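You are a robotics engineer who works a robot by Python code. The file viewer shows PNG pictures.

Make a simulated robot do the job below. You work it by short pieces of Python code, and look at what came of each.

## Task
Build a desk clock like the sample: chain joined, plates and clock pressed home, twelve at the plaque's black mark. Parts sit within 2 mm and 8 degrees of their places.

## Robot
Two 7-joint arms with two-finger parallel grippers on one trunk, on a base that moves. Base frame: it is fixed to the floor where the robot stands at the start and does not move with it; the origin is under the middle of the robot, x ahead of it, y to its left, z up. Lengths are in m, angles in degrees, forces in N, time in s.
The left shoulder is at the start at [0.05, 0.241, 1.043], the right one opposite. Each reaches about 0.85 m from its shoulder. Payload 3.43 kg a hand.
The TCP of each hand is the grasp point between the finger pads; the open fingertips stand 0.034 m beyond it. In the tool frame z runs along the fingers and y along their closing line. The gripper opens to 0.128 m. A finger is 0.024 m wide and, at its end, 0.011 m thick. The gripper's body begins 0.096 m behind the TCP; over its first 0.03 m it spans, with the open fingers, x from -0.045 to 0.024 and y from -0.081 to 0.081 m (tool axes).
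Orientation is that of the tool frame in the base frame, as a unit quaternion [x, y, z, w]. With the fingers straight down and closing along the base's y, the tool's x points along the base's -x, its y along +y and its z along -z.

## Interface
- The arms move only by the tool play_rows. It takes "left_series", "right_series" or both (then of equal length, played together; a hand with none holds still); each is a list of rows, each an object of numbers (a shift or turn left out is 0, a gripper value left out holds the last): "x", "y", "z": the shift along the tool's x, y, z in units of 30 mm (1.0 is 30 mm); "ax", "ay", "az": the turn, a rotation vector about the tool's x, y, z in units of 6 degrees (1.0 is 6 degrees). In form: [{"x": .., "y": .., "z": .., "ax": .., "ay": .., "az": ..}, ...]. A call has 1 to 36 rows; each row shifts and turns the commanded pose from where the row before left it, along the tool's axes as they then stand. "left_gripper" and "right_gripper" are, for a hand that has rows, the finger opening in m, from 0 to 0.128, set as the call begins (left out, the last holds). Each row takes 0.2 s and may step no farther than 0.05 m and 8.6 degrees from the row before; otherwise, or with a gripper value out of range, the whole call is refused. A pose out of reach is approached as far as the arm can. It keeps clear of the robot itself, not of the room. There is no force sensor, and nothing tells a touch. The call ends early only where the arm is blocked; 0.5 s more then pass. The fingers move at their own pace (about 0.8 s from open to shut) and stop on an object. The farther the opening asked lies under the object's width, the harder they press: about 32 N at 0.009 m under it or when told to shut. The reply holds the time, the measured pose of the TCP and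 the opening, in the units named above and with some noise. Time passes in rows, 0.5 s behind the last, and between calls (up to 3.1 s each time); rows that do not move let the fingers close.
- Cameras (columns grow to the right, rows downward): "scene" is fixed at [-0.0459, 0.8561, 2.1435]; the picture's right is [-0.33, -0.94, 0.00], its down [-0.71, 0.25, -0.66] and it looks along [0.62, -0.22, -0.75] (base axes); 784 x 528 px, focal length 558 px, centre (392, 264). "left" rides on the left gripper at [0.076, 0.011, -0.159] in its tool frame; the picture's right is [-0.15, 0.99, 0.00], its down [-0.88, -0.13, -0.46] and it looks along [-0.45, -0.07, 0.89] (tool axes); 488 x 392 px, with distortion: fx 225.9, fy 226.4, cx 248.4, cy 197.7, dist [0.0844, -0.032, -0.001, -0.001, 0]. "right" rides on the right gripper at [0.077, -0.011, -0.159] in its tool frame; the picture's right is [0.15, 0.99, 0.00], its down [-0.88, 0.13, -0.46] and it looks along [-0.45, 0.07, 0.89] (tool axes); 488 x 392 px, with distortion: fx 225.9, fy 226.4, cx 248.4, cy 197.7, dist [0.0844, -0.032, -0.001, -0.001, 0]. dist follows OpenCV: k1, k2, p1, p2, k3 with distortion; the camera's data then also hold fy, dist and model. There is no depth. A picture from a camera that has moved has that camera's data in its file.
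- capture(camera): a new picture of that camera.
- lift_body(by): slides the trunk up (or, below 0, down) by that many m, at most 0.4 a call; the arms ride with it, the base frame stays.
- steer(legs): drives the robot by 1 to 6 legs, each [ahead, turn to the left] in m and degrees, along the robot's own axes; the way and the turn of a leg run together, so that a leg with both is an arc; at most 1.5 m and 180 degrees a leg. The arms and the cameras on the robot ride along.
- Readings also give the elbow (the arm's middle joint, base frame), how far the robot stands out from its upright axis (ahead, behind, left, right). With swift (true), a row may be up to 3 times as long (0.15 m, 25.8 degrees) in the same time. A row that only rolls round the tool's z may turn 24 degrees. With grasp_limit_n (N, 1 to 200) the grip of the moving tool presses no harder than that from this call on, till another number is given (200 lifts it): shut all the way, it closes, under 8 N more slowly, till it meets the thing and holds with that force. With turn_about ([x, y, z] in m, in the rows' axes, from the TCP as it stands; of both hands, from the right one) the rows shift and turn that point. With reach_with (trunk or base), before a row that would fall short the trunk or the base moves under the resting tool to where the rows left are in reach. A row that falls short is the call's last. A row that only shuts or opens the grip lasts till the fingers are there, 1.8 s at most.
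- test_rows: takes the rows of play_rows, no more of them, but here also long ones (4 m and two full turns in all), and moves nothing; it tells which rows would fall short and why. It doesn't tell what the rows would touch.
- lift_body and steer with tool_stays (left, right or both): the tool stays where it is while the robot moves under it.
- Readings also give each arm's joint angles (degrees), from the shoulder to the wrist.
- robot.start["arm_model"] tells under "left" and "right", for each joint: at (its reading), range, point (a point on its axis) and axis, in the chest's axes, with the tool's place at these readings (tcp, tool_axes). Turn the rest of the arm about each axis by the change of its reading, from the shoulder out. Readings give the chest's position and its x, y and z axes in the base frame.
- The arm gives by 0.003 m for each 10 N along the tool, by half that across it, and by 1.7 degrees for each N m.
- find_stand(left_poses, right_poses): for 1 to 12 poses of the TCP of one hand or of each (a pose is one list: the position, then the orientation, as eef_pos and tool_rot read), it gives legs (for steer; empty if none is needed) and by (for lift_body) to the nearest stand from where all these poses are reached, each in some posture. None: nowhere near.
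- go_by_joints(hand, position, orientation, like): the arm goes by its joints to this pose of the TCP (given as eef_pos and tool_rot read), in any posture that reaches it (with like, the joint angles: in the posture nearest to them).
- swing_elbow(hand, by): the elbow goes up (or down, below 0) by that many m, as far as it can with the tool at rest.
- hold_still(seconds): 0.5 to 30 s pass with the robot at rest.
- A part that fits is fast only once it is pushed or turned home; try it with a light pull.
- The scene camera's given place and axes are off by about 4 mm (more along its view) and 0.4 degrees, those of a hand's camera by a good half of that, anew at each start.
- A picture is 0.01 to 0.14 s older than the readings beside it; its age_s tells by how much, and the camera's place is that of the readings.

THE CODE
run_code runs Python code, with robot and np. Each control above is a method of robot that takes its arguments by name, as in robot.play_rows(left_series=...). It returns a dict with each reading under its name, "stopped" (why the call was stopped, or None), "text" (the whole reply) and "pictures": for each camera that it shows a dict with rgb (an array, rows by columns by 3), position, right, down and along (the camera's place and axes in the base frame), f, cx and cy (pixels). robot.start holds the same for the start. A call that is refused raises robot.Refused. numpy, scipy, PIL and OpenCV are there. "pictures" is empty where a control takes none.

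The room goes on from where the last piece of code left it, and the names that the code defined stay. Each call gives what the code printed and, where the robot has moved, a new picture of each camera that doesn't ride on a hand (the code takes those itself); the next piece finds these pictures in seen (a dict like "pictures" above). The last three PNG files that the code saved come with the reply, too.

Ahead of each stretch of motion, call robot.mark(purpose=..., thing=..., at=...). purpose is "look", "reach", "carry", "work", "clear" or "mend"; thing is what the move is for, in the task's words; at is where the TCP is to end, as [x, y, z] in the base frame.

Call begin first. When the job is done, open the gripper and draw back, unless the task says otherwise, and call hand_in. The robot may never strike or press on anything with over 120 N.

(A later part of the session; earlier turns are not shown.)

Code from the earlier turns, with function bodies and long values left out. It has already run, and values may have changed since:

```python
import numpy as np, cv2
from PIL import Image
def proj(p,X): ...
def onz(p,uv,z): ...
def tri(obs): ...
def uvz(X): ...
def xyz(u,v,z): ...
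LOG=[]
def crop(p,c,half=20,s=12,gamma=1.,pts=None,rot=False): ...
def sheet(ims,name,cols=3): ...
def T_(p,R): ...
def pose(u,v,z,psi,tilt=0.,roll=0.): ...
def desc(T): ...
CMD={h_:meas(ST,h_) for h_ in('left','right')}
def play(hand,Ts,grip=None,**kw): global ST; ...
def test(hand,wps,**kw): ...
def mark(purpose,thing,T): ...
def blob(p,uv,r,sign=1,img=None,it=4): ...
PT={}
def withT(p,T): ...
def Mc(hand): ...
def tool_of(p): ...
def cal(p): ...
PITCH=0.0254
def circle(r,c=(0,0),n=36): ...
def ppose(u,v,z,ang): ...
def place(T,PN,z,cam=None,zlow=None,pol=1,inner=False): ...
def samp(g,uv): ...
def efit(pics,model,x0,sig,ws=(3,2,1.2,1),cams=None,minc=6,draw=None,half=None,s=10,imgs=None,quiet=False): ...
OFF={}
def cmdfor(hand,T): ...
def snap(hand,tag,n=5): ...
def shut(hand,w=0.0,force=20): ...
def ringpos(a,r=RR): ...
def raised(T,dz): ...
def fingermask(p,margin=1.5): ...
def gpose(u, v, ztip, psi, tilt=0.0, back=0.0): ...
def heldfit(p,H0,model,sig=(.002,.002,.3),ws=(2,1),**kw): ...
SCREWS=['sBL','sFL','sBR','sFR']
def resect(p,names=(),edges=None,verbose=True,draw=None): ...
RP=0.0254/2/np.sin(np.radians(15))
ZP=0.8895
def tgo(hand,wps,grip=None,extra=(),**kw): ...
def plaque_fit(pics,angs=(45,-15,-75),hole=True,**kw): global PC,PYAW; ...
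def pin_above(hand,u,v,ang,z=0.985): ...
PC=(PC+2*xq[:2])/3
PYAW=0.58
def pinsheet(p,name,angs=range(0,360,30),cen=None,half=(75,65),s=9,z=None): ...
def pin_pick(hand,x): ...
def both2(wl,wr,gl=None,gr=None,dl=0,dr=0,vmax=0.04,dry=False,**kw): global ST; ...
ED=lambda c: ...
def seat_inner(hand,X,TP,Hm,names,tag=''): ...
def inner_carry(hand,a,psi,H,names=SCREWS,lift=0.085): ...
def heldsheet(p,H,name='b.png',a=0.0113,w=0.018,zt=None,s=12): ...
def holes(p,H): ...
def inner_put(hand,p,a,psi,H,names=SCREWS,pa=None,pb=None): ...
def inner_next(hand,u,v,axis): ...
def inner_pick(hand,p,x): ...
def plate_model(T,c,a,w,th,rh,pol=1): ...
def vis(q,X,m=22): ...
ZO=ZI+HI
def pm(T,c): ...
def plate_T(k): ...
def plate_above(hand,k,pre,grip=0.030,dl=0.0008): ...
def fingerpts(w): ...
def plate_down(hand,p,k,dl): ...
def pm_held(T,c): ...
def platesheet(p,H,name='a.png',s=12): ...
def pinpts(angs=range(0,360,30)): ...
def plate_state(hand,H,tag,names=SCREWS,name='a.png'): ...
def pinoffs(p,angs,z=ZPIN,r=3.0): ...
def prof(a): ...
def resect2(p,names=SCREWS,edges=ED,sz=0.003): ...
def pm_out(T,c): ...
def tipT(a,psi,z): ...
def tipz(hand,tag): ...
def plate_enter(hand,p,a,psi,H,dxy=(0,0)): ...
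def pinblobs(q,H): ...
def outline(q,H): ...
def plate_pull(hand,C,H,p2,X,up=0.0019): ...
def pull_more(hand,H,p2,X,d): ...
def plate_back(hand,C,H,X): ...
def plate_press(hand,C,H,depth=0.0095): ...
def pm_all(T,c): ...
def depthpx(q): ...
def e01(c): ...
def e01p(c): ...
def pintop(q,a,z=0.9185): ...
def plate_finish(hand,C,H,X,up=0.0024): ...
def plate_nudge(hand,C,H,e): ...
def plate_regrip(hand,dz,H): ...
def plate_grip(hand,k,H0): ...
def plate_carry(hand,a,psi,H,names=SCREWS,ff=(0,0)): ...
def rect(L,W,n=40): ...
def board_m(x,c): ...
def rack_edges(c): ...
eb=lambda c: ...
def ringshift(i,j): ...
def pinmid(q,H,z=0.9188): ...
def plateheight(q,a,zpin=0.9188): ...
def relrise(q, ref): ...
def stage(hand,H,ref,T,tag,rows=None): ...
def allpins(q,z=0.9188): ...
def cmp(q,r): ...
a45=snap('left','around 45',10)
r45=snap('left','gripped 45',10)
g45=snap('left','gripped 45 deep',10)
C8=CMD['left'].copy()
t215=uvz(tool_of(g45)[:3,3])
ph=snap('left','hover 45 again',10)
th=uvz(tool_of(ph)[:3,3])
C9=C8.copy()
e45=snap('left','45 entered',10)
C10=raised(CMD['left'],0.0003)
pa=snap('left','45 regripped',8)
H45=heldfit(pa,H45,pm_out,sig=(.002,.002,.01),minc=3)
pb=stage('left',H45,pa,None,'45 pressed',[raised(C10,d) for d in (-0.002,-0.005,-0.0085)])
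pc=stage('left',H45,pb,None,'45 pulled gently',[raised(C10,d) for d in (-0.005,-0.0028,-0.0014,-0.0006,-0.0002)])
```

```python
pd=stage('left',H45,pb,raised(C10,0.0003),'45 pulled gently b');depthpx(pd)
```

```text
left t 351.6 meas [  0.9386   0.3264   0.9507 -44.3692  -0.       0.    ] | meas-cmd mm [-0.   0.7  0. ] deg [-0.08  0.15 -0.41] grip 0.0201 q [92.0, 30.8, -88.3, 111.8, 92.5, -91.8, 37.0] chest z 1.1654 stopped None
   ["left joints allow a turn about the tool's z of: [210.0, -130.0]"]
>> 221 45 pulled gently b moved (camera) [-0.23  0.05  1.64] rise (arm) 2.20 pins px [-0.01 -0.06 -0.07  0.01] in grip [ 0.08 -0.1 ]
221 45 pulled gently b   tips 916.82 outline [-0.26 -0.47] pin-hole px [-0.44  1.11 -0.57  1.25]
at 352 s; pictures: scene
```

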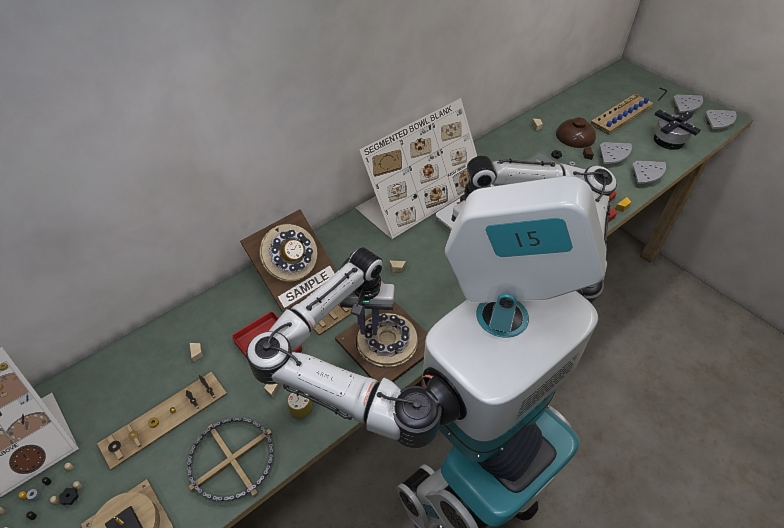

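```python
mark('work','plate',raised(C10,-0.0015))
pe=stage('left',H45,pb,None,'45 set back',[raised(C10,d) for d in (-0.001,-0.0025,-0.004,-0.0025)])
assert relrise(pe,pb)[0][2]<0.6
mark('clear','plate',raised(CMD['left'],0.03));shut('left',0.028,30)
pf=snap('left','45 let go',10);resect(pf,SCREWS,ED,verbose=False);depthpx(pf);cmp(pf,a45)
for a in (45,105,165,225): print(a,plateheight(pf,a),plateheight(a45,a))
```

```text
left t 352.5 meas [  0.938    0.3266   0.9495 -44.3692  -0.       0.    ] | meas-cmd mm [-0.6  1.   1.6] deg [-0.08  0.15 -0.41] grip 0.0201 q [91.8, 30.8, -88.4, 111.7, 92.3, -91.7, 37.0] chest z 1.1656 stopped None
   ["left joints allow a turn about the tool's z of: [210.0, -130.0]"]
>> 222 45 set back moved (camera) [0.09 0.   0.13] rise (arm) 1.00 pins px [-0.08 -0.11 -0.01 -0.  ] in grip [-0.01 -0.06]
left t 354.1 meas [  0.9383   0.3255   0.9481 -44.4818  -0.4488  -0.0921] | meas-cmd mm [-0.2 -0.1  0.2] deg [-0.2  -0.3  -0.51] grip 0.028 q [91.7, 30.5, -88.5, 111.2, 92.5, -92.0, 36.8] chest z 1.1655 stopped None
   ["left joints allow a turn about the tool's z of: [210.0, -130.0]"]
223 45 let go            tips 914.63 outline [-0.34 -0.15] pin-hole px [ 0.23  1.35 -0.2   1.69]
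   pin 0 shift [0.19 0.5 ] as rise -0.53 cross 0.43 d 0.60
   pin 30 shift [0.87 0.3 ] as rise 0.63 cross 0.87 d 0.48
   pin 60 shift [1.17 0.62] as rise 0.49 cross 1.32 d 0.34
   pin 90 shift [ 0.91 -0.03] as rise 0.97 cross 0.88 d 0.26
   pin 120 shift [ 0.89 -0.1 ] as rise -0.34 cross 0.89 d 0.29
   pin 150 shift [ 0.13 -0.06] as rise 0.02 cross 0.14 d 0.42
   pin 180 shift [0.08 0.02] as rise -0.09 cross 0.07 d 0.55
   pin 210 shift [ 0.1  -0.05] as rise 0.04 cross 0.11 d 0.66
   pin 240 shift [0.17 0.13] as rise -0.20 cross 0.15 d 0.74
   pin 270 shift [ 0.09 -0.03] as rise 0.05 cross 0.09 d 0.77
45 [ 1.54 -0.19  0.4 ] [1.66 0.31 0.4 ]
105 [1.24 0.25 0.26] [1.37 0.38 0.26]
165 [1.06 0.09 0.47] [0.98 0.1  0.47]
225 [0.81 0.14 0.68] [0.85 0.23 0.67]
at 354 s; pictures: scene
```

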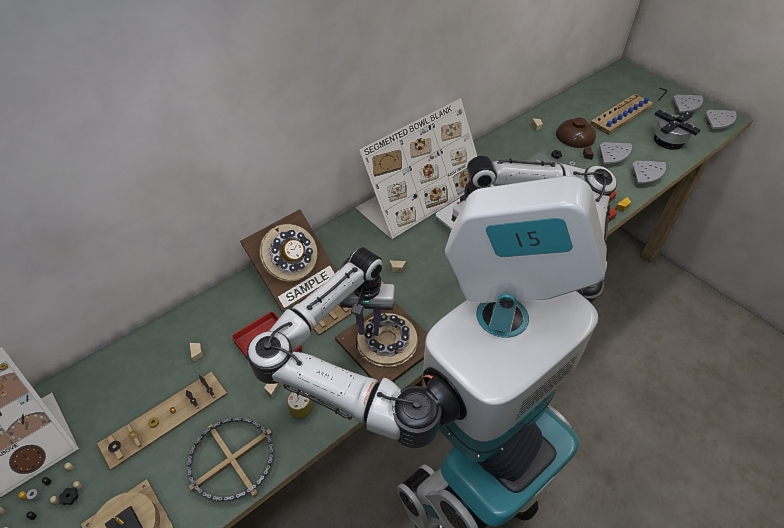

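```python
def pinring(q,a,zpin=0.9188):
    # each pin top against the lobe of the plate around it, in mm along and across the view
    c=cal(q);b=blob(q,proj(c,xyz(*ringpos(a,RP),zpin))[0],3.6,1)
    if b is None: return None
    P=uvz(onz(c,b,zpin))[:2];al=((a+15)//60)*60-15 if False else (a+15 if (a%60)==30 else a-15)
    s=1 if (a%60)==0 else -1
    def m(x,c):
        T=ppose(x[0],x[1],ZO,al+90+PYAW)@T_([-s*PITCH/2,0,0],np.eye(3));E=pm(T,c);loc=(E[:,:3]-T[:3,3])@T[:3,:3]
        r=np.hypot(loc[:,0]-s*PITCH/2,loc[:,1]);return E[(r>0.006)&(s*loc[:,0]>0.006)]
    x=efit([q],m,P,[.001,.001],ws=(1.5,1),minc=3,quiet=True)
    return (x-P)*1000
for a in (90,120,210,240,270,300,330,0,30,60):
    print('pin',a)
    line=''
    for i in list(range(173,224)):
        if i in (180,183,193,197,200,203): continue
        try:
            e=pinring(LOG[i],a)
            if e is not None and np.abs(e).max()<1.2: line+=' %d:%+.2f,%+.2f'%(i,*e)
        except Exception as ex: pass
    print(line)
```

```text
pin 90
 173:+0.21,-0.45 174:+0.19,-0.45 175:+0.12,-0.43 176:+0.19,-0.39 177:+0.15,-0.38 178:+0.14,-0.38 179:+0.14,-0.37 181:+0.17,-0.42 182:+0.15,-0.42 184:+0.17,-0.45 185:+0.14,-0.38 186:+0.16,-0.44 187:+0.17,-0.40 188:+0.21,-0.40 189:+0.22,-0.43 190:+0.16,-0.39 191:+0.12,-0.42 192:+0.17,-0.36 194:+0.17,-0.32 195:+0.19,-0.43 196:+0.17,-0.43 198:+0.19,-0.41 199:+0.19,-0.41 201:+0.22,-0.41 202:+0.18,-0.41 204:+0.18,-0.42 205:+0.15,-0.40 206:+0.12,-0.41 207:+0.24,-0.39 208:+0.29,-0.33 209:+0.48,-0.44 210:+0.37,-0.35 211:+0.39,-0.35 212:+0.45,-0.41 213:+0.49,-0.33 214:+0.41,-0.41 215:+0.37,-0.43 216:+0.34,-0.41 217:+0.38,-0.43 218:+0.48,-0.41 219:+0.36,-0.45 220:+0.33,-0.48 221:+0.48,-0.44 222:+0.32,-0.45 223:+0.37,-0.35
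pin 120
 173:+0.24,-0.47 174:+0.24,-0.46 175:+0.20,-0.40 176:+0.11,-0.36 177:+0.22,-0.44 178:+0.11,-0.30 179:+0.17,-0.31 181:+0.21,-0.32 182:+0.19,-0.38 184:+0.19,-0.37 185:+0.13,-0.39 186:+0.17,-0.38 187:+0.19,-0.45 188:+0.05,-0.38 189:+0.13,-0.41 190:+0.23,-0.29 191:+0.13,-0.34 192:+0.22,-0.39 194:+0.18,-0.31 195:+0.07,-0.52 196:+0.11,-0.53 198:+0.23,-0.36 199:+0.21,-0.43 201:+0.18,-0.39 202:+0.18,-0.34 204:+0.22,-0.49 205:+0.13,-0.44 206:+0.15,-0.55 207:+0.17,-0.29 208:+0.34,-0.27 209:+0.25,-0.27 210:+0.21,-0.26 211:+0.23,-0.30 212:+0.26,-0.32 213:+0.28,-0.30 214:+0.24,-0.29 215:+0.18,-0.32 216:+0.18,-0.40 217:+0.24,-0.24 218:+0.25,-0.30 219:+0.24,-0.34 220:+0.19,-0.33 221:+0.29,-0.31 222:+0.22,-0.33 223:+0.12,-0.26
pin 210
 190:+0.28,-0.58 194:-0.01,-0.37 195:+0.79,-0.69 207:+0.16,-0.49 208:+0.09,-0.65 209:-0.01,-0.63 210:-0.07,-0.69 211:-0.05,-0.69 212:-0.05,-0.67 213:-0.00,-0.63 214:-0.00,-0.64 215:-0.02,-0.66 216:-0.01,-0.67 217:+0.01,-0.69 218:-0.05,-0.67 219:-0.01,-0.70 220:-0.02,-0.62 221:-0.07,-0.64 222:+0.01,-0.71 223:-0.04,-0.59
pin 240
 188:+0.15,-0.21 189:+0.15,-0.41 208:+0.11,-0.40 209:+0.26,-0.53 210:+0.19,-0.42 211:+0.17,-0.51 212:+0.30,-0.53 213:+0.24,-0.49 214:+0.23,-0.46 215:+0.09,-0.53 216:+0.19,-0.56 217:+0.23,-0.57 218:+0.23,-0.59 219:+0.21,-0.55 220:+0.18,-0.53 221:+0.20,-0.59 222:+0.15,-0.60 223:+0.12,-0.56
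pin 270
 173:+0.39,-0.43 174:+0.38,-0.42 175:+0.31,-0.36 176:+0.41,-0.28 177:+0.31,-0.40 178:+0.38,-0.35 179:+0.31,-0.44 181:+0.45,-0.29 182:+0.48,-0.29 184:+0.47,-0.26 185:+0.46,-0.37 186:+0.39,-0.41 187:+0.33,-0.55 188:+0.34,-0.29 189:+0.38,-0.30 190:+0.41,-0.50 191:+0.32,-0.41 192:+0.25,-0.34 194:+0.36,-0.35 195:+0.40,-0.26 196:+0.42,-0.41 198:+0.36,-0.07 199:+0.30,-0.21 201:+0.35,-0.36 202:+0.36,-0.37 204:+0.38,-0.39 205:+0.35,-0.33 206:+0.46,-0.33 207:+0.51,-0.51 208:+0.39,-0.54 209:+0.39,-0.65 210:+0.38,-0.69 211:+0.37,-0.62 212:+0.46,-0.82 213:+0.39,-0.65 214:+0.42,-0.59 215:+0.44,-0.65 216:+0.44,-0.58 217:+0.43,-0.65 218:+0.44,-0.69 219:+0.32,-0.85 220:+0.43,-0.66 221:+0.49,-0.56 222:+0.39,-0.87 223:+0.38,-0.67
pin 300
 173:+0.42,-0.59 174:+0.42,-0.59 175:+0.29,-0.54 176:+0.29,-0.61 177:+0.22,-0.62 178:+0.37,-0.55 179:+0.29,-0.51 181:+0.34,-0.59 182:+0.31,-0.55 184:+0.25,-0.55 185:+0.39,-0.58 186:+0.33,-0.51 187:+0.32,-0.57 188:+0.29,-0.55 189:+0.31,-0.61 190:+0.23,-0.57 191:+0.24,-0.68 192:+0.38,-0.57 194:+0.29,-0.64 195:+0.23,-0.63 196:+0.20,-0.68 198:+0.24,-0.60 199:+0.29,-0.63 201:+0.23,-0.59 202:+0.23,-0.57 204:+0.24,-0.59 205:+0.17,-0.53 206:+0.23,-0.60 207:+0.35,-0.59 210:+0.14,-0.91 211:+0.14,-0.91 214:-0.97,-0.90 215:+0.01,-1.18 217:+0.00,+0.00
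pin 330
 173:+0.41,-0.50 174:+0.41,-0.51 175:+0.43,-0.56 176:+0.34,-0.47 177:+0.35,-0.54 178:+0.45,-0.57 179:+0.50,-0.47 181:+0.49,-0.54 182:+0.44,-0.50 184:+0.36,-0.54 185:+0.41,-0.47 186:+0.42,-0.52 187:+0.37,-0.60 188:+0.45,-0.43 189:+0.44,-0.45 190:+0.47,-0.54 191:+0.45,-0.57 192:+0.47,-0.48 194:+0.40,-0.47 195:+0.45,-0.52 196:+0.45,-0.52 198:+0.36,-0.58 199:+0.41,-0.53 201:+0.43,-0.55 202:+0.44,-0.51 204:+0.46,-0.52 205:+0.43,-0.54 206:+0.35,-0.55 207:+0.41,-0.45
pin 0
 173:+0.52,-0.41 174:+0.52,-0.41 175:+0.57,-0.39 176:+0.59,-0.37 177:+0.54,-0.37 178:+0.54,-0.51 179:+0.61,-0.39 181:+0.61,-0.42 182:+0.59,-0.45 184:+0.47,-0.33 185:+0.57,-0.34 186:+0.59,-0.32 187:+0.54,-0.45 188:+0.56,-0.44 189:+0.52,-0.33 190:+0.64,-0.41 191:+0.57,-0.46 192:+0.65,-0.37 194:+0.59,-0.39 195:+0.60,-0.37 196:+0.58,-0.43 198:+0.59,-0.35 199:+0.61,-0.37 201:+0.49,-0.50 202:+0.47,-0.48 204:+0.57,-0.43 205:+0.57,-0.40 206:+0.59,-0.44 207:+0.56,-0.48 208:+0.77,-0.46 209:+0.74,-0.37 210:+0.67,-0.39 211:+0.62,-0.31 212:+0.63,-0.30 213:+0.54,-0.33 214:+0.56,-0.45 215:+0.65,-0.34 216:+0.50,-0.45 217:+0.58,-0.28 218:+0.67,-0.39 219:+0.52,-0.39 220:+0.54,-0.41 221:+0.59,-0.31 222:+0.66,-0.43 223:+0.78,-0.43
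pin 30
 173:+0.48,-0.31 174:+0.48,-0.31 175:+0.58,-0.31 176:+0.53,-0.29 177:+0.61,-0.27 178:+0.56,-0.31 179:+0.54,-0.34 181:+0.56,-0.26 182:+0.50,-0.26 184:+0.58,-0.29 185:+0.65,-0.33 186:+0.56,-0.31 187:+0.64,-0.26 188:+0.64,-0.26 189:+0.53,-0.28 190:+0.54,-0.28 191:+0.54,-0.25 192:+0.61,-0.31 194:+0.50,-0.30 195:+0.55,-0.26 196:+0.54,-0.21 198:+0.55,-0.22 199:+0.55,-0.29 201:+0.62,-0.22 202:+0.62,-0.24 204:+0.51,-0.25 205:+0.48,-0.26 206:+0.54,-0.21 207:+0.52,-0.21 208:+0.59,-0.20 209:+0.63,-0.29 210:+0.41,-0.47 211:+0.52,-0.50 212:+0.49,-0.56 213:+0.42,-0.58 219:+0.36,-0.56 220:+0.39,-0.54 221:+0.45,-0.56 222:+0.34,-0.55 223:+0.34,-0.46
pin 60
 173:+0.35,-0.37 174:+0.35,-0.37 175:+0.42,-0.36 176:+0.40,-0.30 177:+0.40,-0.33 178:+0.43,-0.37 179:+0.40,-0.33 181:+0.36,-0.36 182:+0.34,-0.38 184:+0.46,-0.31 185:+0.43,-0.33 186:+0.41,-0.32 187:+0.44,-0.31 188:+0.39,-0.36 189:+0.39,-0.35 190:+0.40,-0.39 191:+0.37,-0.41 192:+0.39,-0.37 194:+0.28,-0.40 195:+0.37,-0.36 196:+0.39,-0.36 198:+0.34,-0.35 199:+0.36,-0.40 201:+0.35,-0.30 202:+0.35,-0.33 204:+0.40,-0.37 205:+0.37,-0.32 206:+0.39,-0.41 207:+0.37,-0.37 208:+0.70,-0.64 209:+0.62,-0.37 210:+0.73,-0.60 211:+0.63,-0.61 212:+0.59,-0.64 213:+0.67,-0.59 215:+1.07,-0.77 217:+1.15,-0.50 218:+0.93,-1.02 219:+0.44,-0.54 220:+0.44,-0.43 221:+0.42,-0.40 222:+0.54,-0.56 223:+0.09,-0.75
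at 354 s; pictures: none, as the robot has not moved
```

```python
def seenin(P,margin=30):
    out=[]
    for q in LOG:
        try:
            c=cal(q);uv=proj(c,P)[0];d=(P-c['position'])@c['along']
            if d>0.05 and margin<uv[0]<488-margin and margin<uv[1]<(240 if 60<uv[0]<450 else 330): out.append((q['id'],q['hand'][0],q['tag'],np.round(uv).astype(int).tolist(),round(float(np.linalg.norm(P-c['position'])),3)))
        except Exception as e: pass
    return out
for o in seenin(xyz(0.897,0.575,0.90)): print(o)
print('sample')
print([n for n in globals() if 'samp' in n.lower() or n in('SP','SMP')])
for o in seenin(xyz(1.27,0.36,0.90),15): print(o)
```

```text
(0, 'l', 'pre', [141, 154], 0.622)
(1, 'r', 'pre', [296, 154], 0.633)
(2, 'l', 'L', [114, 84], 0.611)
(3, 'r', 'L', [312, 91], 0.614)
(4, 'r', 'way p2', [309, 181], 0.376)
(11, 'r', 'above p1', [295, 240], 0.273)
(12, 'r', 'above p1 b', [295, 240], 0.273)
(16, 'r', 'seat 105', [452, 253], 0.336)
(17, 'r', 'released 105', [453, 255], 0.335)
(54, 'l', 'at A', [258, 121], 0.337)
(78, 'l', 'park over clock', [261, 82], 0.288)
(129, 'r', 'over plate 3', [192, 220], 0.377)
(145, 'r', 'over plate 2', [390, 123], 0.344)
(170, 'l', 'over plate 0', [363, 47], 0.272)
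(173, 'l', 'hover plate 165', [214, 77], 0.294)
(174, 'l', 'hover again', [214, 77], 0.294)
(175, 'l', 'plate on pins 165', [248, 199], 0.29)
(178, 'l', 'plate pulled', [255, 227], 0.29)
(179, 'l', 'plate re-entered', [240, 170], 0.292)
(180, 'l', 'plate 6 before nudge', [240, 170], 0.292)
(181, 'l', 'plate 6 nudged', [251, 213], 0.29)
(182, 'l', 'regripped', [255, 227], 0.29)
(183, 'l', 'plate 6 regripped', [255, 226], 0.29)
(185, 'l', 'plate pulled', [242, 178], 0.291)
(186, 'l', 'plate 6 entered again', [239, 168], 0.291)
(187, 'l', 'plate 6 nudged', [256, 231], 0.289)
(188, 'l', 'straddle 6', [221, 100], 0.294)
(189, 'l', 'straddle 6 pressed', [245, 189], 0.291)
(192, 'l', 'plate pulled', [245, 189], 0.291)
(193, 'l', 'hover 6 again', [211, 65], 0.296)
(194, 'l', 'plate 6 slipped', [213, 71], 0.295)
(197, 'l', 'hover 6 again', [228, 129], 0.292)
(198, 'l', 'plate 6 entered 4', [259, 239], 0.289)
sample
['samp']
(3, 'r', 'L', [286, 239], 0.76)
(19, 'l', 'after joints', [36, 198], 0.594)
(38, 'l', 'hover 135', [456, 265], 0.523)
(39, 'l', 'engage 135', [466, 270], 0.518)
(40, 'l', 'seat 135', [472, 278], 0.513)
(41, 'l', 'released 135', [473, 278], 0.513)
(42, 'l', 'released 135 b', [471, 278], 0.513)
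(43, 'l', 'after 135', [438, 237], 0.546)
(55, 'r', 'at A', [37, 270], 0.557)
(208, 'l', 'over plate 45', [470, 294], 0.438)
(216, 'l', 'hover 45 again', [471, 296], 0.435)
at 354 s; pictures: none, as the robot has not moved
```

```python
Pk=xyz(0.897,0.575,0.895)
sheet([crop(LOG[i],proj(cal(LOG[i]),Pk)[0],40,6,.7) for i in (54,78,170,4,145,129)],'a.png',3)
print(type(samp))
Ps=xyz(1.27,0.36,0.90)
for o in seenin(xyz(1.22,0.36,0.90),5): print(o)
sheet([crop(LOG[i],proj(cal(LOG[i]),Ps)[0],50,5,.7) for i in (3,19,43,55,208,38)],'b.png',3)
```

```text
<class 'function'>
(2, 'l', 'L', [174, 234], 0.704)
(3, 'r', 'L', [280, 227], 0.731)
(19, 'l', 'after joints', [14, 176], 0.577)
(20, 'l', 'above p5', [290, 203], 0.451)
(29, 'l', 'at i1', [142, 146], 0.248)
(30, 'l', 'hold i1', [133, 142], 0.247)
(39, 'l', 'engage 135', [451, 260], 0.472)
(40, 'l', 'seat 135', [457, 268], 0.467)
(41, 'l', 'released 135', [457, 268], 0.467)
(42, 'l', 'released 135 b', [456, 268], 0.467)
(43, 'l', 'after 135', [423, 226], 0.503)
(56, 'r', 'hover -15', [10, 265], 0.375)
(122, 'r', 'hover plate -15', [19, 259], 0.382)
(123, 'r', 'plate on pins -15', [10, 262], 0.377)
(124, 'r', 'plate pressed', [10, 263], 0.376)
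(125, 'r', 'plate pulled', [10, 263], 0.376)
(126, 'r', 'plate pulled', [11, 262], 0.377)
(127, 'r', 'plate set back', [10, 263], 0.376)
(128, 'r', 'plate done', [10, 264], 0.376)
(132, 'r', 'hover plate -135', [457, 316], 0.463)
(133, 'r', 'plate on pins -135', [462, 322], 0.458)
(134, 'r', 'plate pressed', [462, 322], 0.458)
(135, 'r', 'plate pulled', [461, 321], 0.459)
(136, 'r', 'plate re-entered', [461, 321], 0.458)
(137, 'r', 'regripped', [461, 321], 0.458)
(138, 'r', 'plate pressed', [462, 322], 0.458)
(139, 'r', 'plate pulled', [461, 321], 0.459)
(140, 'r', 'regripped', [461, 320], 0.459)
(141, 'r', 'plate pressed', [460, 320], 0.459)
(142, 'r', 'plate pulled', [460, 320], 0.459)
(143, 'r', 'plate set back', [461, 321], 0.458)
(144, 'r', 'plate done', [462, 321], 0.458)
(173, 'l', 'hover plate 165', [267, 183], 0.394)
(174, 'l', 'hover again', [267, 183], 0.394)
(179, 'l', 'plate re-entered', [191, 232], 0.392)
(180, 'l', 'plate 6 before nudge', [191, 232], 0.392)
(185, 'l', 'plate pulled', [185, 236], 0.392)
(186, 'l', 'plate 6 entered again', [196, 229], 0.392)
(188, 'l', 'straddle 6', [255, 191], 0.394)
(189, 'l', 'straddle 6 pressed', [200, 226], 0.392)
(192, 'l', 'plate pulled', [196, 229], 0.392)
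(193, 'l', 'hover 6 again', [295, 165], 0.395)
(194, 'l', 'plate 6 slipped', [290, 168], 0.395)
(197, 'l', 'hover 6 again', [230, 207], 0.392)
(209, 'l', 'around 45', [453, 283], 0.39)
(210, 'l', 'gripped 45', [452, 283], 0.389)
(211, 'l', '45 pull 1.5', [452, 283], 0.389)
(212, 'l', '45 pull 2.5', [452, 283], 0.39)
(213, 'l', '45 pull 3.2', [452, 283], 0.39)
(215, 'l', 'gripped 45 deep', [453, 284], 0.388)
(217, 'l', '45 entered', [452, 283], 0.389)
(218, 'l', '45 regripped', [451, 281], 0.39)
(219, 'l', '45 pressed', [451, 282], 0.39)
(220, 'l', '45 pulled gently', [451, 283], 0.389)
(221, 'l', '45 pulled gently b', [450, 282], 0.391)
(222, 'l', '45 set back', [451, 282], 0.39)
(223, 'l', '45 let go', [453, 284], 0.388)
at 354 s; pictures: a.png, b.png
```

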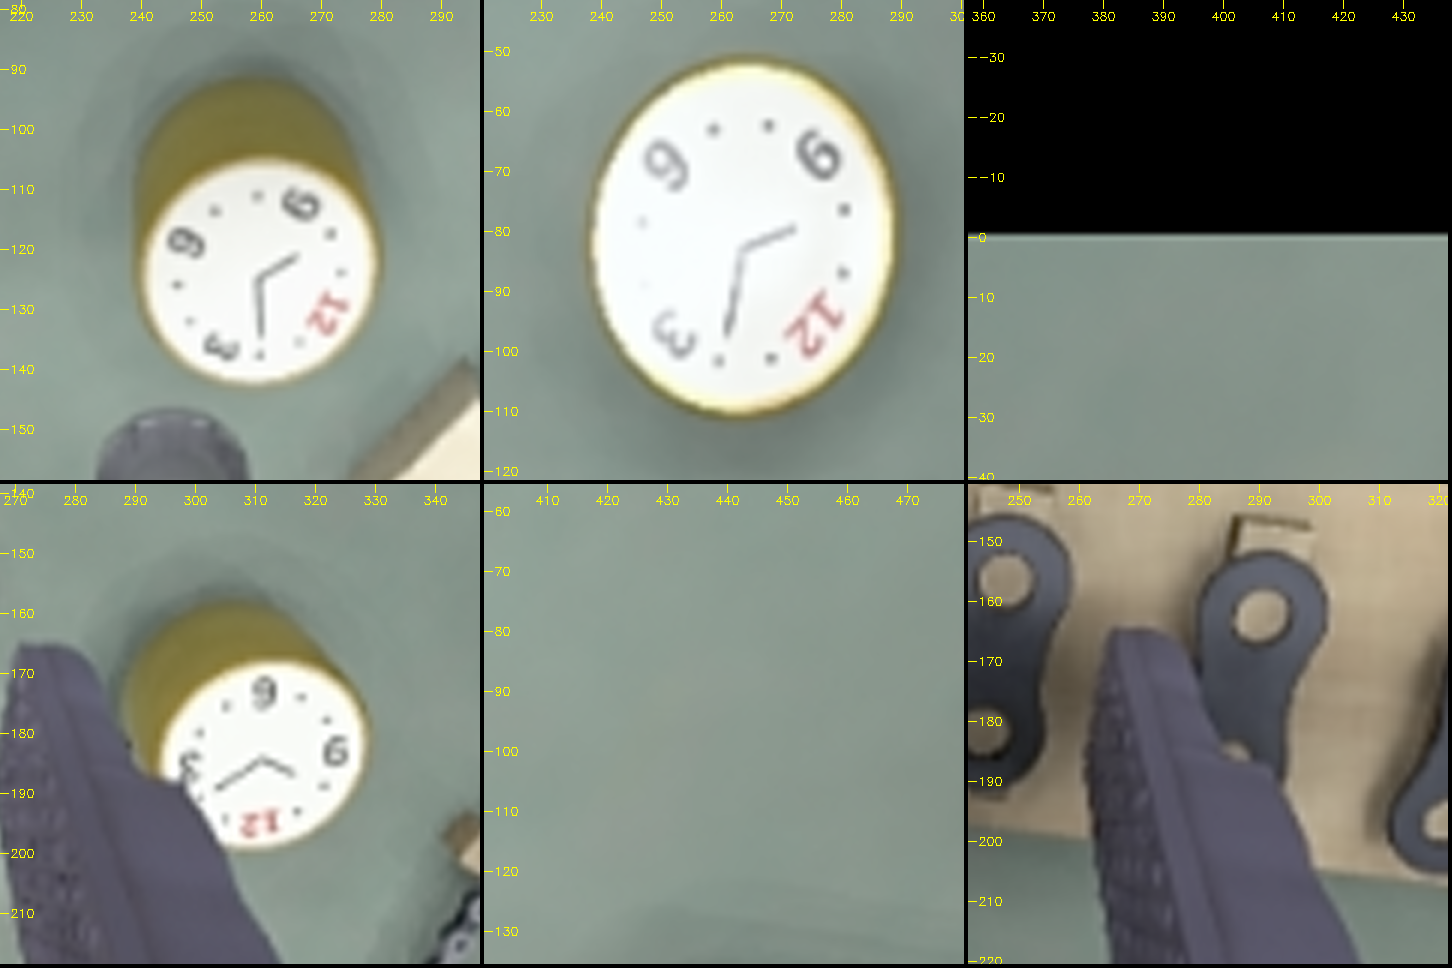

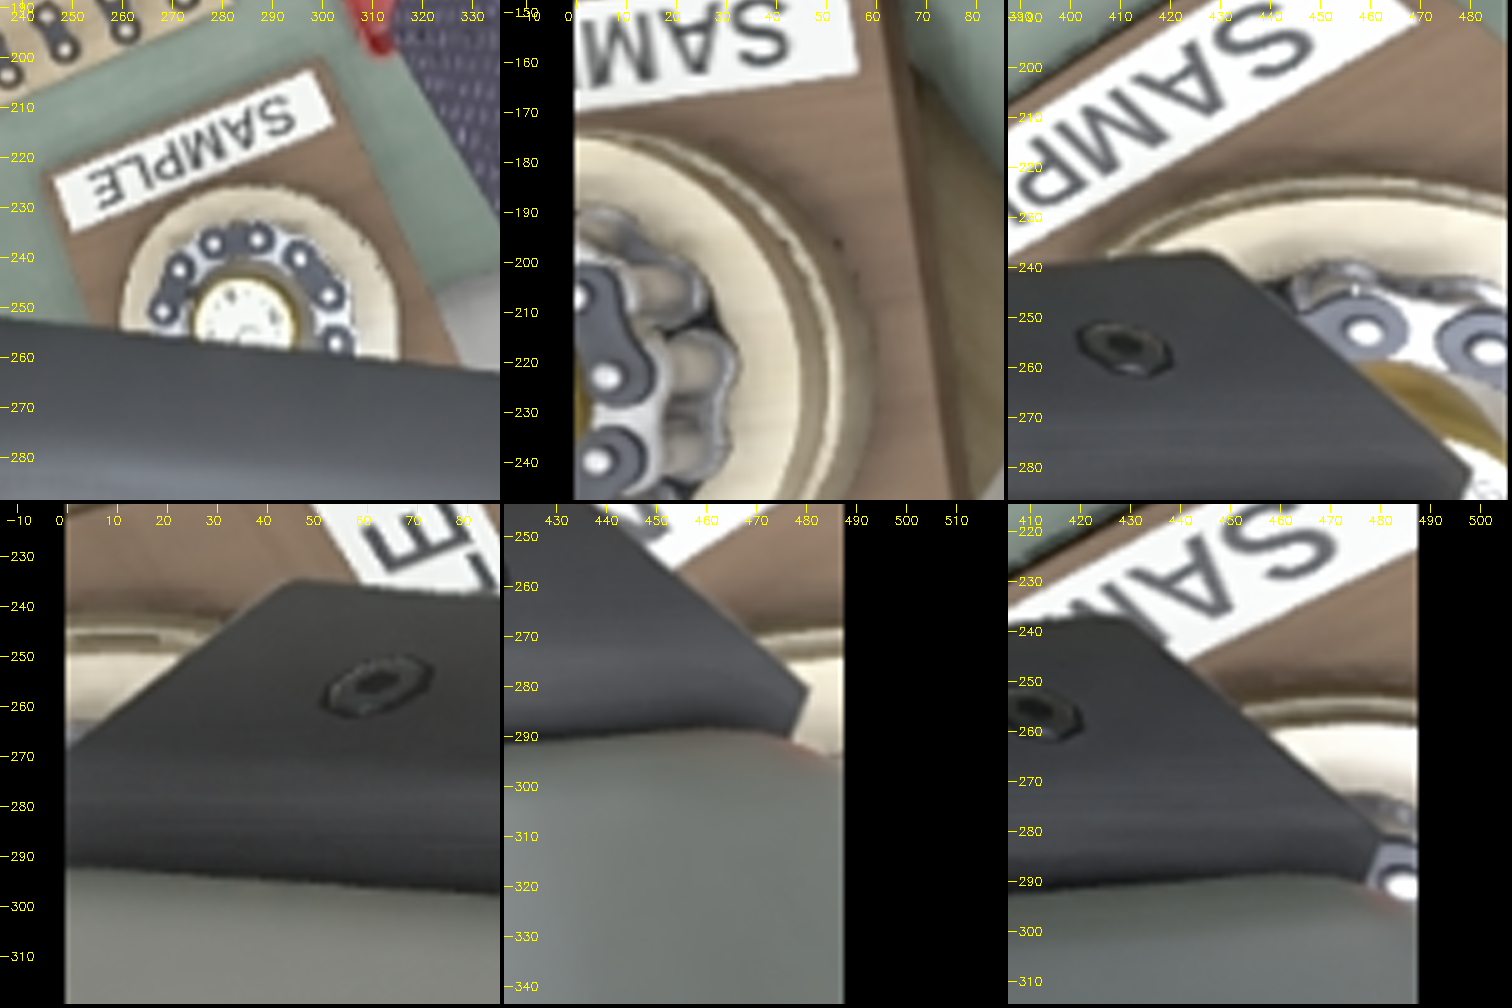

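```python
print(desc(tool_of(LOG[54])),desc(tool_of(LOG[78])))
cen=[(259.7,124.9),(263.3,82.6)]
try: print(uvz(tri([cal(LOG[54]),cal(LOG[78])],cen)))
except Exception as e: print(e)
S=seen['scene'];print(S.keys())
```

```text
[  0.8708   0.5651   1.0754 -15.2786  15.926   -0.314 ] [ 0.9706  0.5502  1.0297 -0.0188 -0.4824 -0.2177]
tri() takes 1 positional argument but 2 were given
dict_keys(['position', 'right', 'down', 'along', 'f', 'cx', 'cy', 'age_s', 'rgb'])
at 354 s; pictures: none, as the robot has not moved
```

```python
Xc,r_=tri([(cal(LOG[54]),cen[0]),(cal(LOG[78]),cen[1])]);print(uvz(Xc),r_)
def yel(p):
    g=np.array(p['rgb'],np.float32);return (g[...,0]-g[...,2])
def silh(x,c):
    # x: u,v,ztop,r,zbottom
    T=ppose(x[0],x[1],0,0);return place(T,circle(x[3],n=72),x[2],c,x[4],pol=-1)
def dial(x,c): return place(ppose(x[0],x[1],0,0),circle(x[5],n=72),x[2],pol=-1)
pics=[LOG[54],LOG[78]]
u0=uvz(Xc)
x=efit(pics,silh,[u0[0],u0[1],u0[2],0.027,0.866],[.003,.003,.004,.003,.01],ws=(3,2,1.2,1),minc=2,imgs=[yel(p) for p in pics],draw='a.png',half=42,s=9)
KC=x
for i,pts in ((54,[(271.2,130.6),(253.3,136.3),(247.5,118.8),(266.7,112.6)]),(78,[(275.6,95.5),(252,97.5),(250.8,69),(276.5,67)])):
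    c=cal(LOG[i]);P=np.array([uvz(onz(c,b,x[2]))[:2] for b in pts]);m=P.mean(0);print(i,m,np.degrees(np.arctan2(*(P[0]-P[2])[::-1])),np.degrees(np.arctan2(*(P[1]-P[3])[::-1]))+90,np.linalg.norm(P-m,axis=1))
```

```text
[0.8974 0.577  0.9134] [np.float64(0.07796380949578598), np.float64(0.09883300481645599)]
fit [0.8977 0.5768 0.9132 0.0279 0.8692] sd [0.0001 0.0001 0.0003 0.0001 0.0003] n 144 med px 0.11
54 [0.8975 0.5768] 38.87879959071102 39.05510194273058 [0.0184 0.0185 0.0186 0.0185]
78 [0.8976 0.5775] 39.54945996252899 39.53257407105171 [0.0181 0.0187 0.0185 0.0189]
at 354 s; pictures: a.png
```

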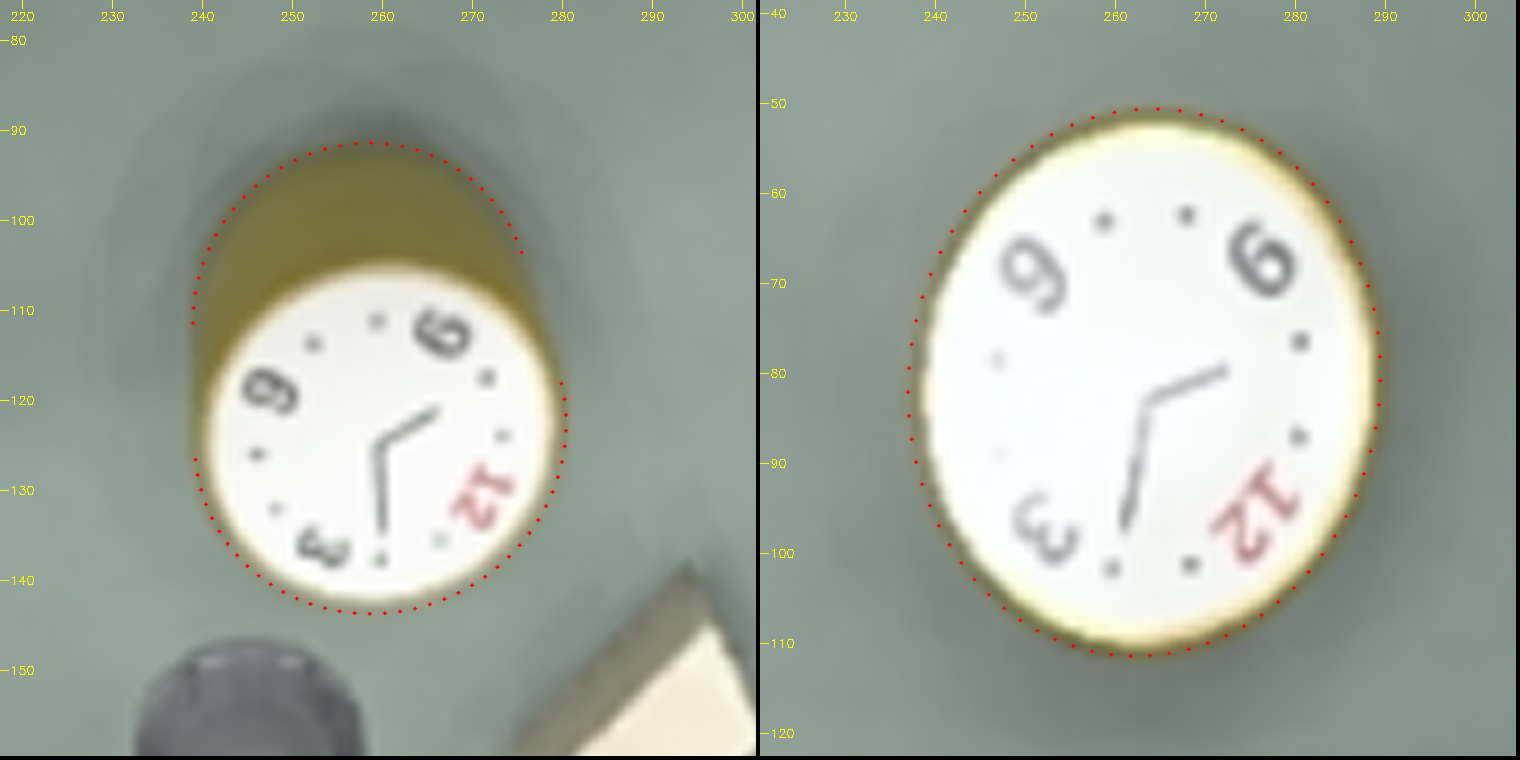

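```python
pics=[LOG[i] for i in (208,223,207,194)]
def hole(x,c):
    T=ppose(x[0],x[1],0,0);E=place(T,circle(x[2],n=72),ZP,pol=1)
    far=((c['position']-E[:,:3])*E[:,6:9]).sum(1)<-0.03
    F=place(T,circle(x[4],n=72),x[3],pol=-1)
    return np.vstack([E[far],F[far]])
sheet([crop(k,proj(cal(k),xyz(*PC,ZP))[0],32,9,1.2,proj(cal(k),np.vstack([place(ppose(*PC,z,0),circle(.0237,n=36),0)[:,:3] for z in (ZP,ZP-0.008)]))) for k in pics[:2]+pics[3:]]+[crop(k,proj(cal(k),xyz(*PC,ZP))[0],32,9,1.2) for k in pics[:2]+pics[3:]],'a.png',3)
for k in pics: print(k['id'],plaque_fit([k],angs=(),quiet=True))
Sx=seen['scene'];sheet([crop(Sx,(290,250),45,9,.8),crop(Sx,(388,340),45,9,.8)],'b.png',2)
```

```text
208 [0.9054 0.2904 5.5173]
223 [0.9054 0.291  0.5814]
207 [0.9055 0.291  0.665 ]
194 [0.9055 0.291  0.5781]
at 354 s; pictures: a.png, b.png
```

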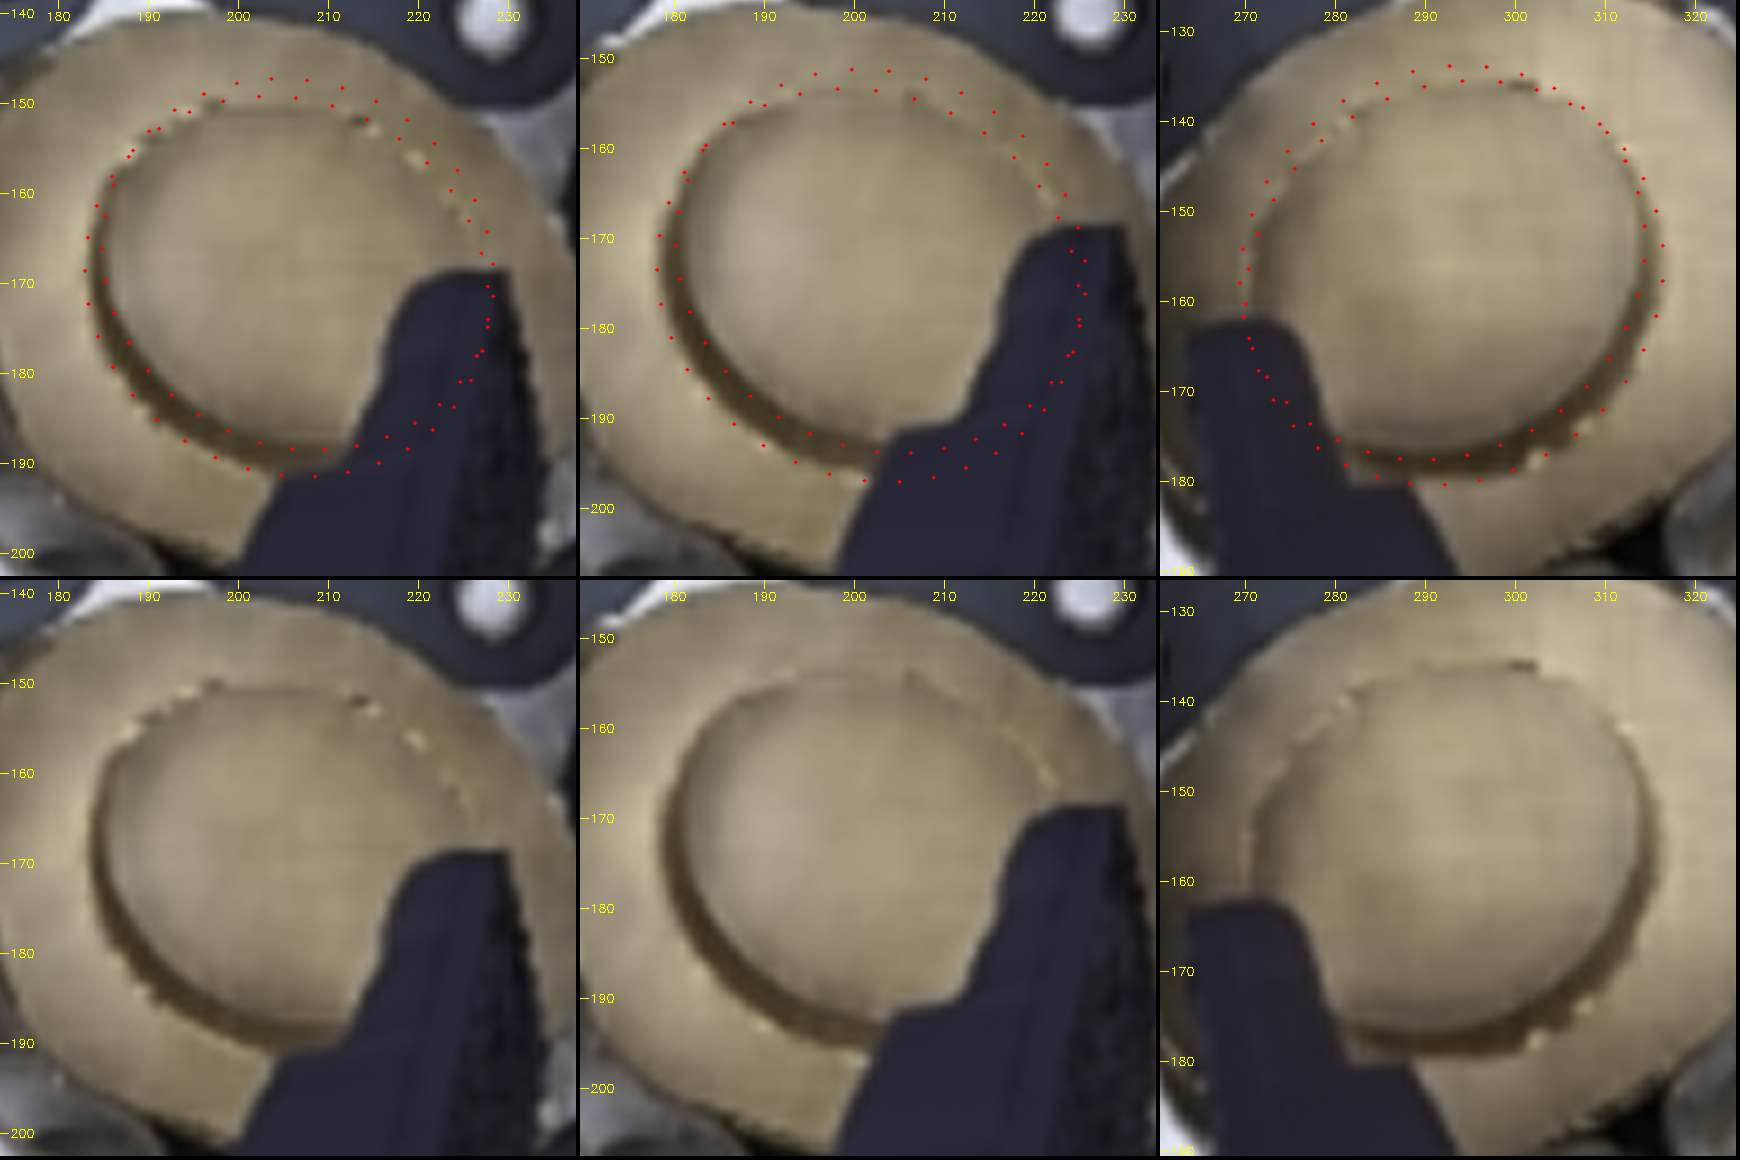

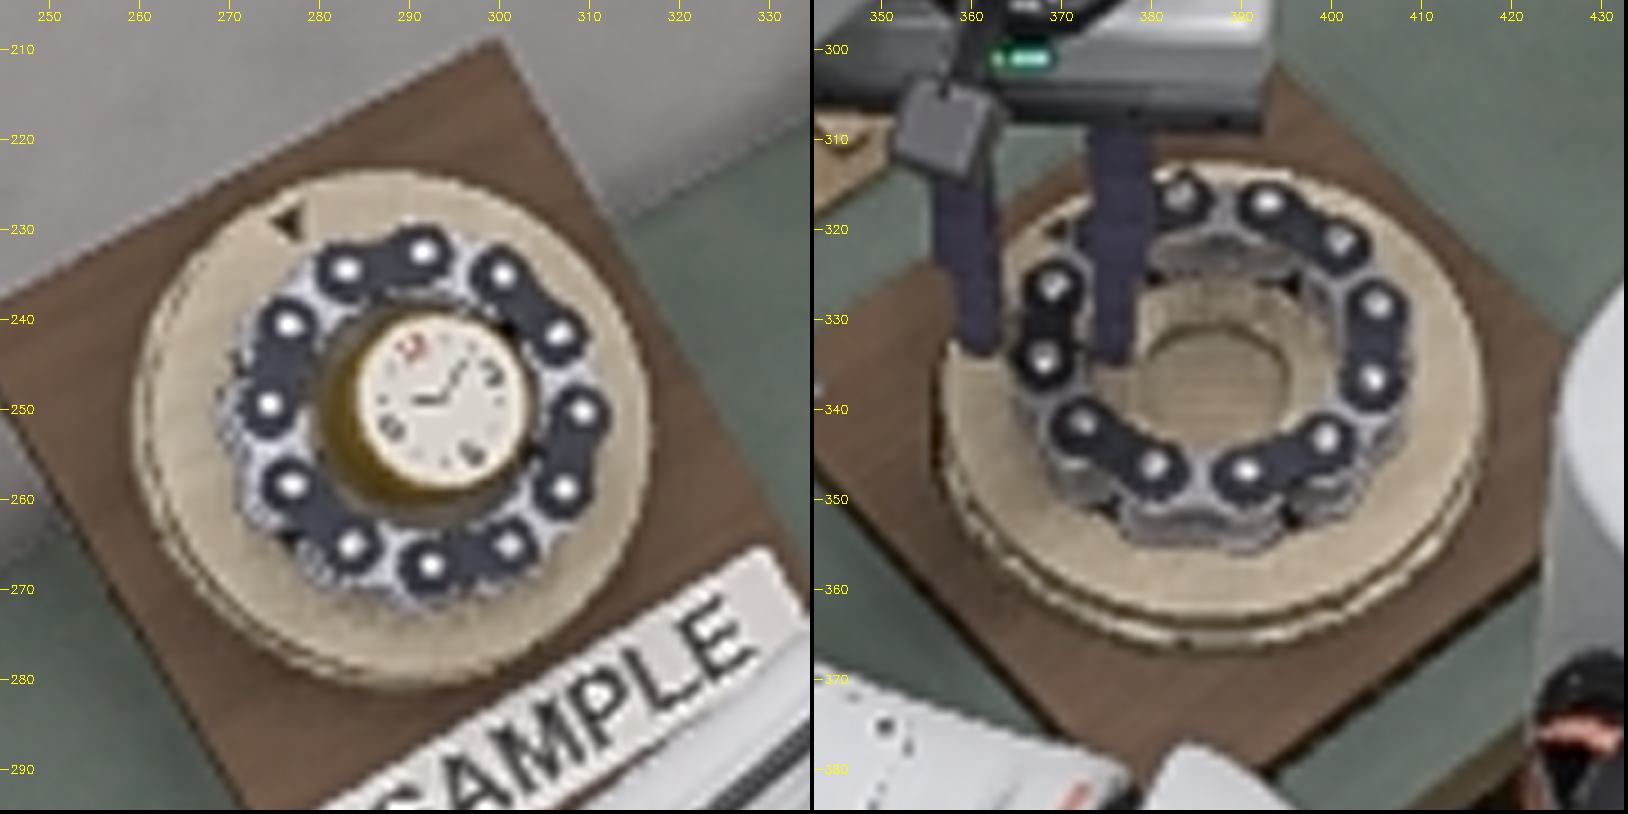

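```python
m=fingermask(dict(LOG[223],grip=0.055))
for psi in (0,-10,-19,-30,-45,-60,-84):
    out=[]
    for z in (0.968,0.957):
        T=pose(*PC,z,psi);c=withT(LOG[223],T@Mc('left'));uv=proj(c,[PT[k] for k in SCREWS]);ok=[]
        for k,u_ in zip(SCREWS,uv):
            i=np.round(u_).astype(int);ok.append(k if 5<i[0]<483 and 5<i[1]<387 and not m[max(i[1]-4,0):i[1]+5,max(i[0]-4,0):i[0]+5].any() else '-')
        mk=np.round(proj(c,xyz(*ringpos(0,0.07),ZP))[0]).astype(int)
        out.append((ok,mk.tolist()))
    print(psi,out)
KU,KV,KZ,KA=0.8976,0.5769,0.9132,39.3
for psi1 in (20,-6,-45):
    G=cmdfor('left',gpose(KU,KV,KZ-0.012,psi1));Pl=cmdfor('left',gpose(*PC,0.9235,psi1-KA+PYAW))
    test('left',[raised(CMD['left'],0.04),raised(G,0.06),G,raised(G,0.075),raised(Pl,0.055),raised(Pl,-0.01)])
```

```text
0 [(['-', 'sFL', '-', 'sFR'], [257, 217]), (['-', 'sFL', '-', 'sFR'], [257, 222])]
-10 [(['sBL', 'sFL', '-', 'sFR'], [267, 215]), (['sBL', 'sFL', '-', 'sFR'], [268, 220])]
-19 [(['sBL', 'sFL', 'sBR', 'sFR'], [275, 212]), (['sBL', 'sFL', 'sBR', 'sFR'], [276, 217])]
-30 [(['sBL', 'sFL', 'sBR', 'sFR'], [285, 207]), (['sBL', 'sFL', 'sBR', 'sFR'], [286, 211])]
-45 [(['sBL', 'sFL', 'sBR', 'sFR'], [297, 197]), (['sBL', 'sFL', 'sBR', 'sFR'], [298, 201])]
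-60 [(['sBL', 'sFL', 'sBR', 'sFR'], [306, 184]), (['sBL', 'sFL', 'sBR', 'sFR'], [308, 188])]
-84 [(['sBL', 'sFL', '-', '-'], [313, 159]), (['sBL', 'sFL', '-', '-'], [316, 162])]
24 every row is in reach
21 every row is in reach
21 every row is in reach
at 354 s; pictures: scene
```

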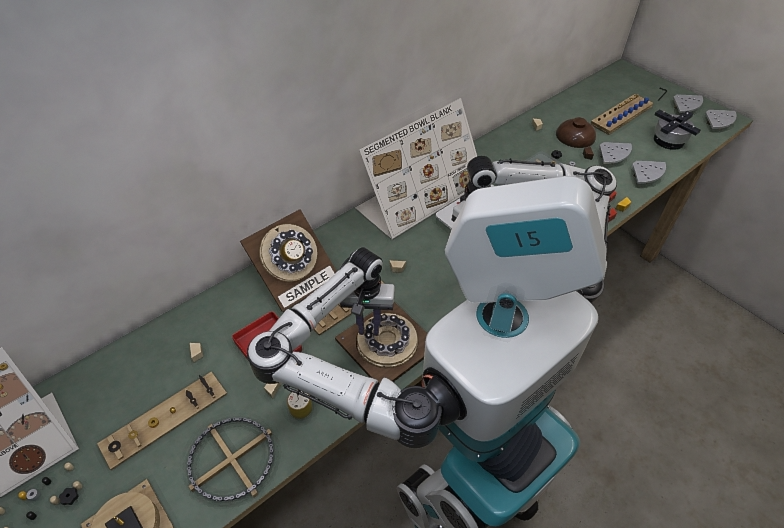

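```python
OFF['left']=(xyz(-0.0004,0.0,0.0003),OFF['left'][1]*0.5)
G=cmdfor('left',gpose(KU,KV,KZ-0.012,0))
mark('reach','clock',G)
tgo('left',[raised(CMD['left'],0.035),raised(G,0.055),raised(G,0.028)],grip=0.080,extra=[G])
k1=snap('left','over clock',8);print(desc(tool_of(k1)))
Image.fromarray(np.clip(k1['rgb'],0,255).astype(np.uint8)).resize((976,784)).save('b.png')
x=efit([k1],silh,KC,[.003,.003,.0003,.0003,.0005],ws=(3,2,1.2,1),minc=2,imgs=[yel(k1)],draw='a.png',half=55,s=8)
```

```text
11 every row is in reach
left t 356.5 meas [ 0.8972  0.5778  0.9628  0.0163 -0.2675 -0.1828] | meas-cmd mm [-0.8  0.9 -0.1] deg [-0.05 -0.36 -0.38] grip 0.0803 q [89.9, 79.2, -84.1, 124.6, 93.6, -94.7, 46.1] chest z 1.1714 stopped None
   ["left joints allow a turn about the tool's z of: [210.0, -120.0]"]
[ 0.8976  0.5775  0.9631 -0.0468 -0.2117 -0.2339]
fit [0.897  0.577  0.913  0.0277 0.8694] sd [0.0001 0.0001 0.0004 0.0001 0.0006] n 72 med px 0.07
at 357 s; pictures: scene, b.png, a.png
```

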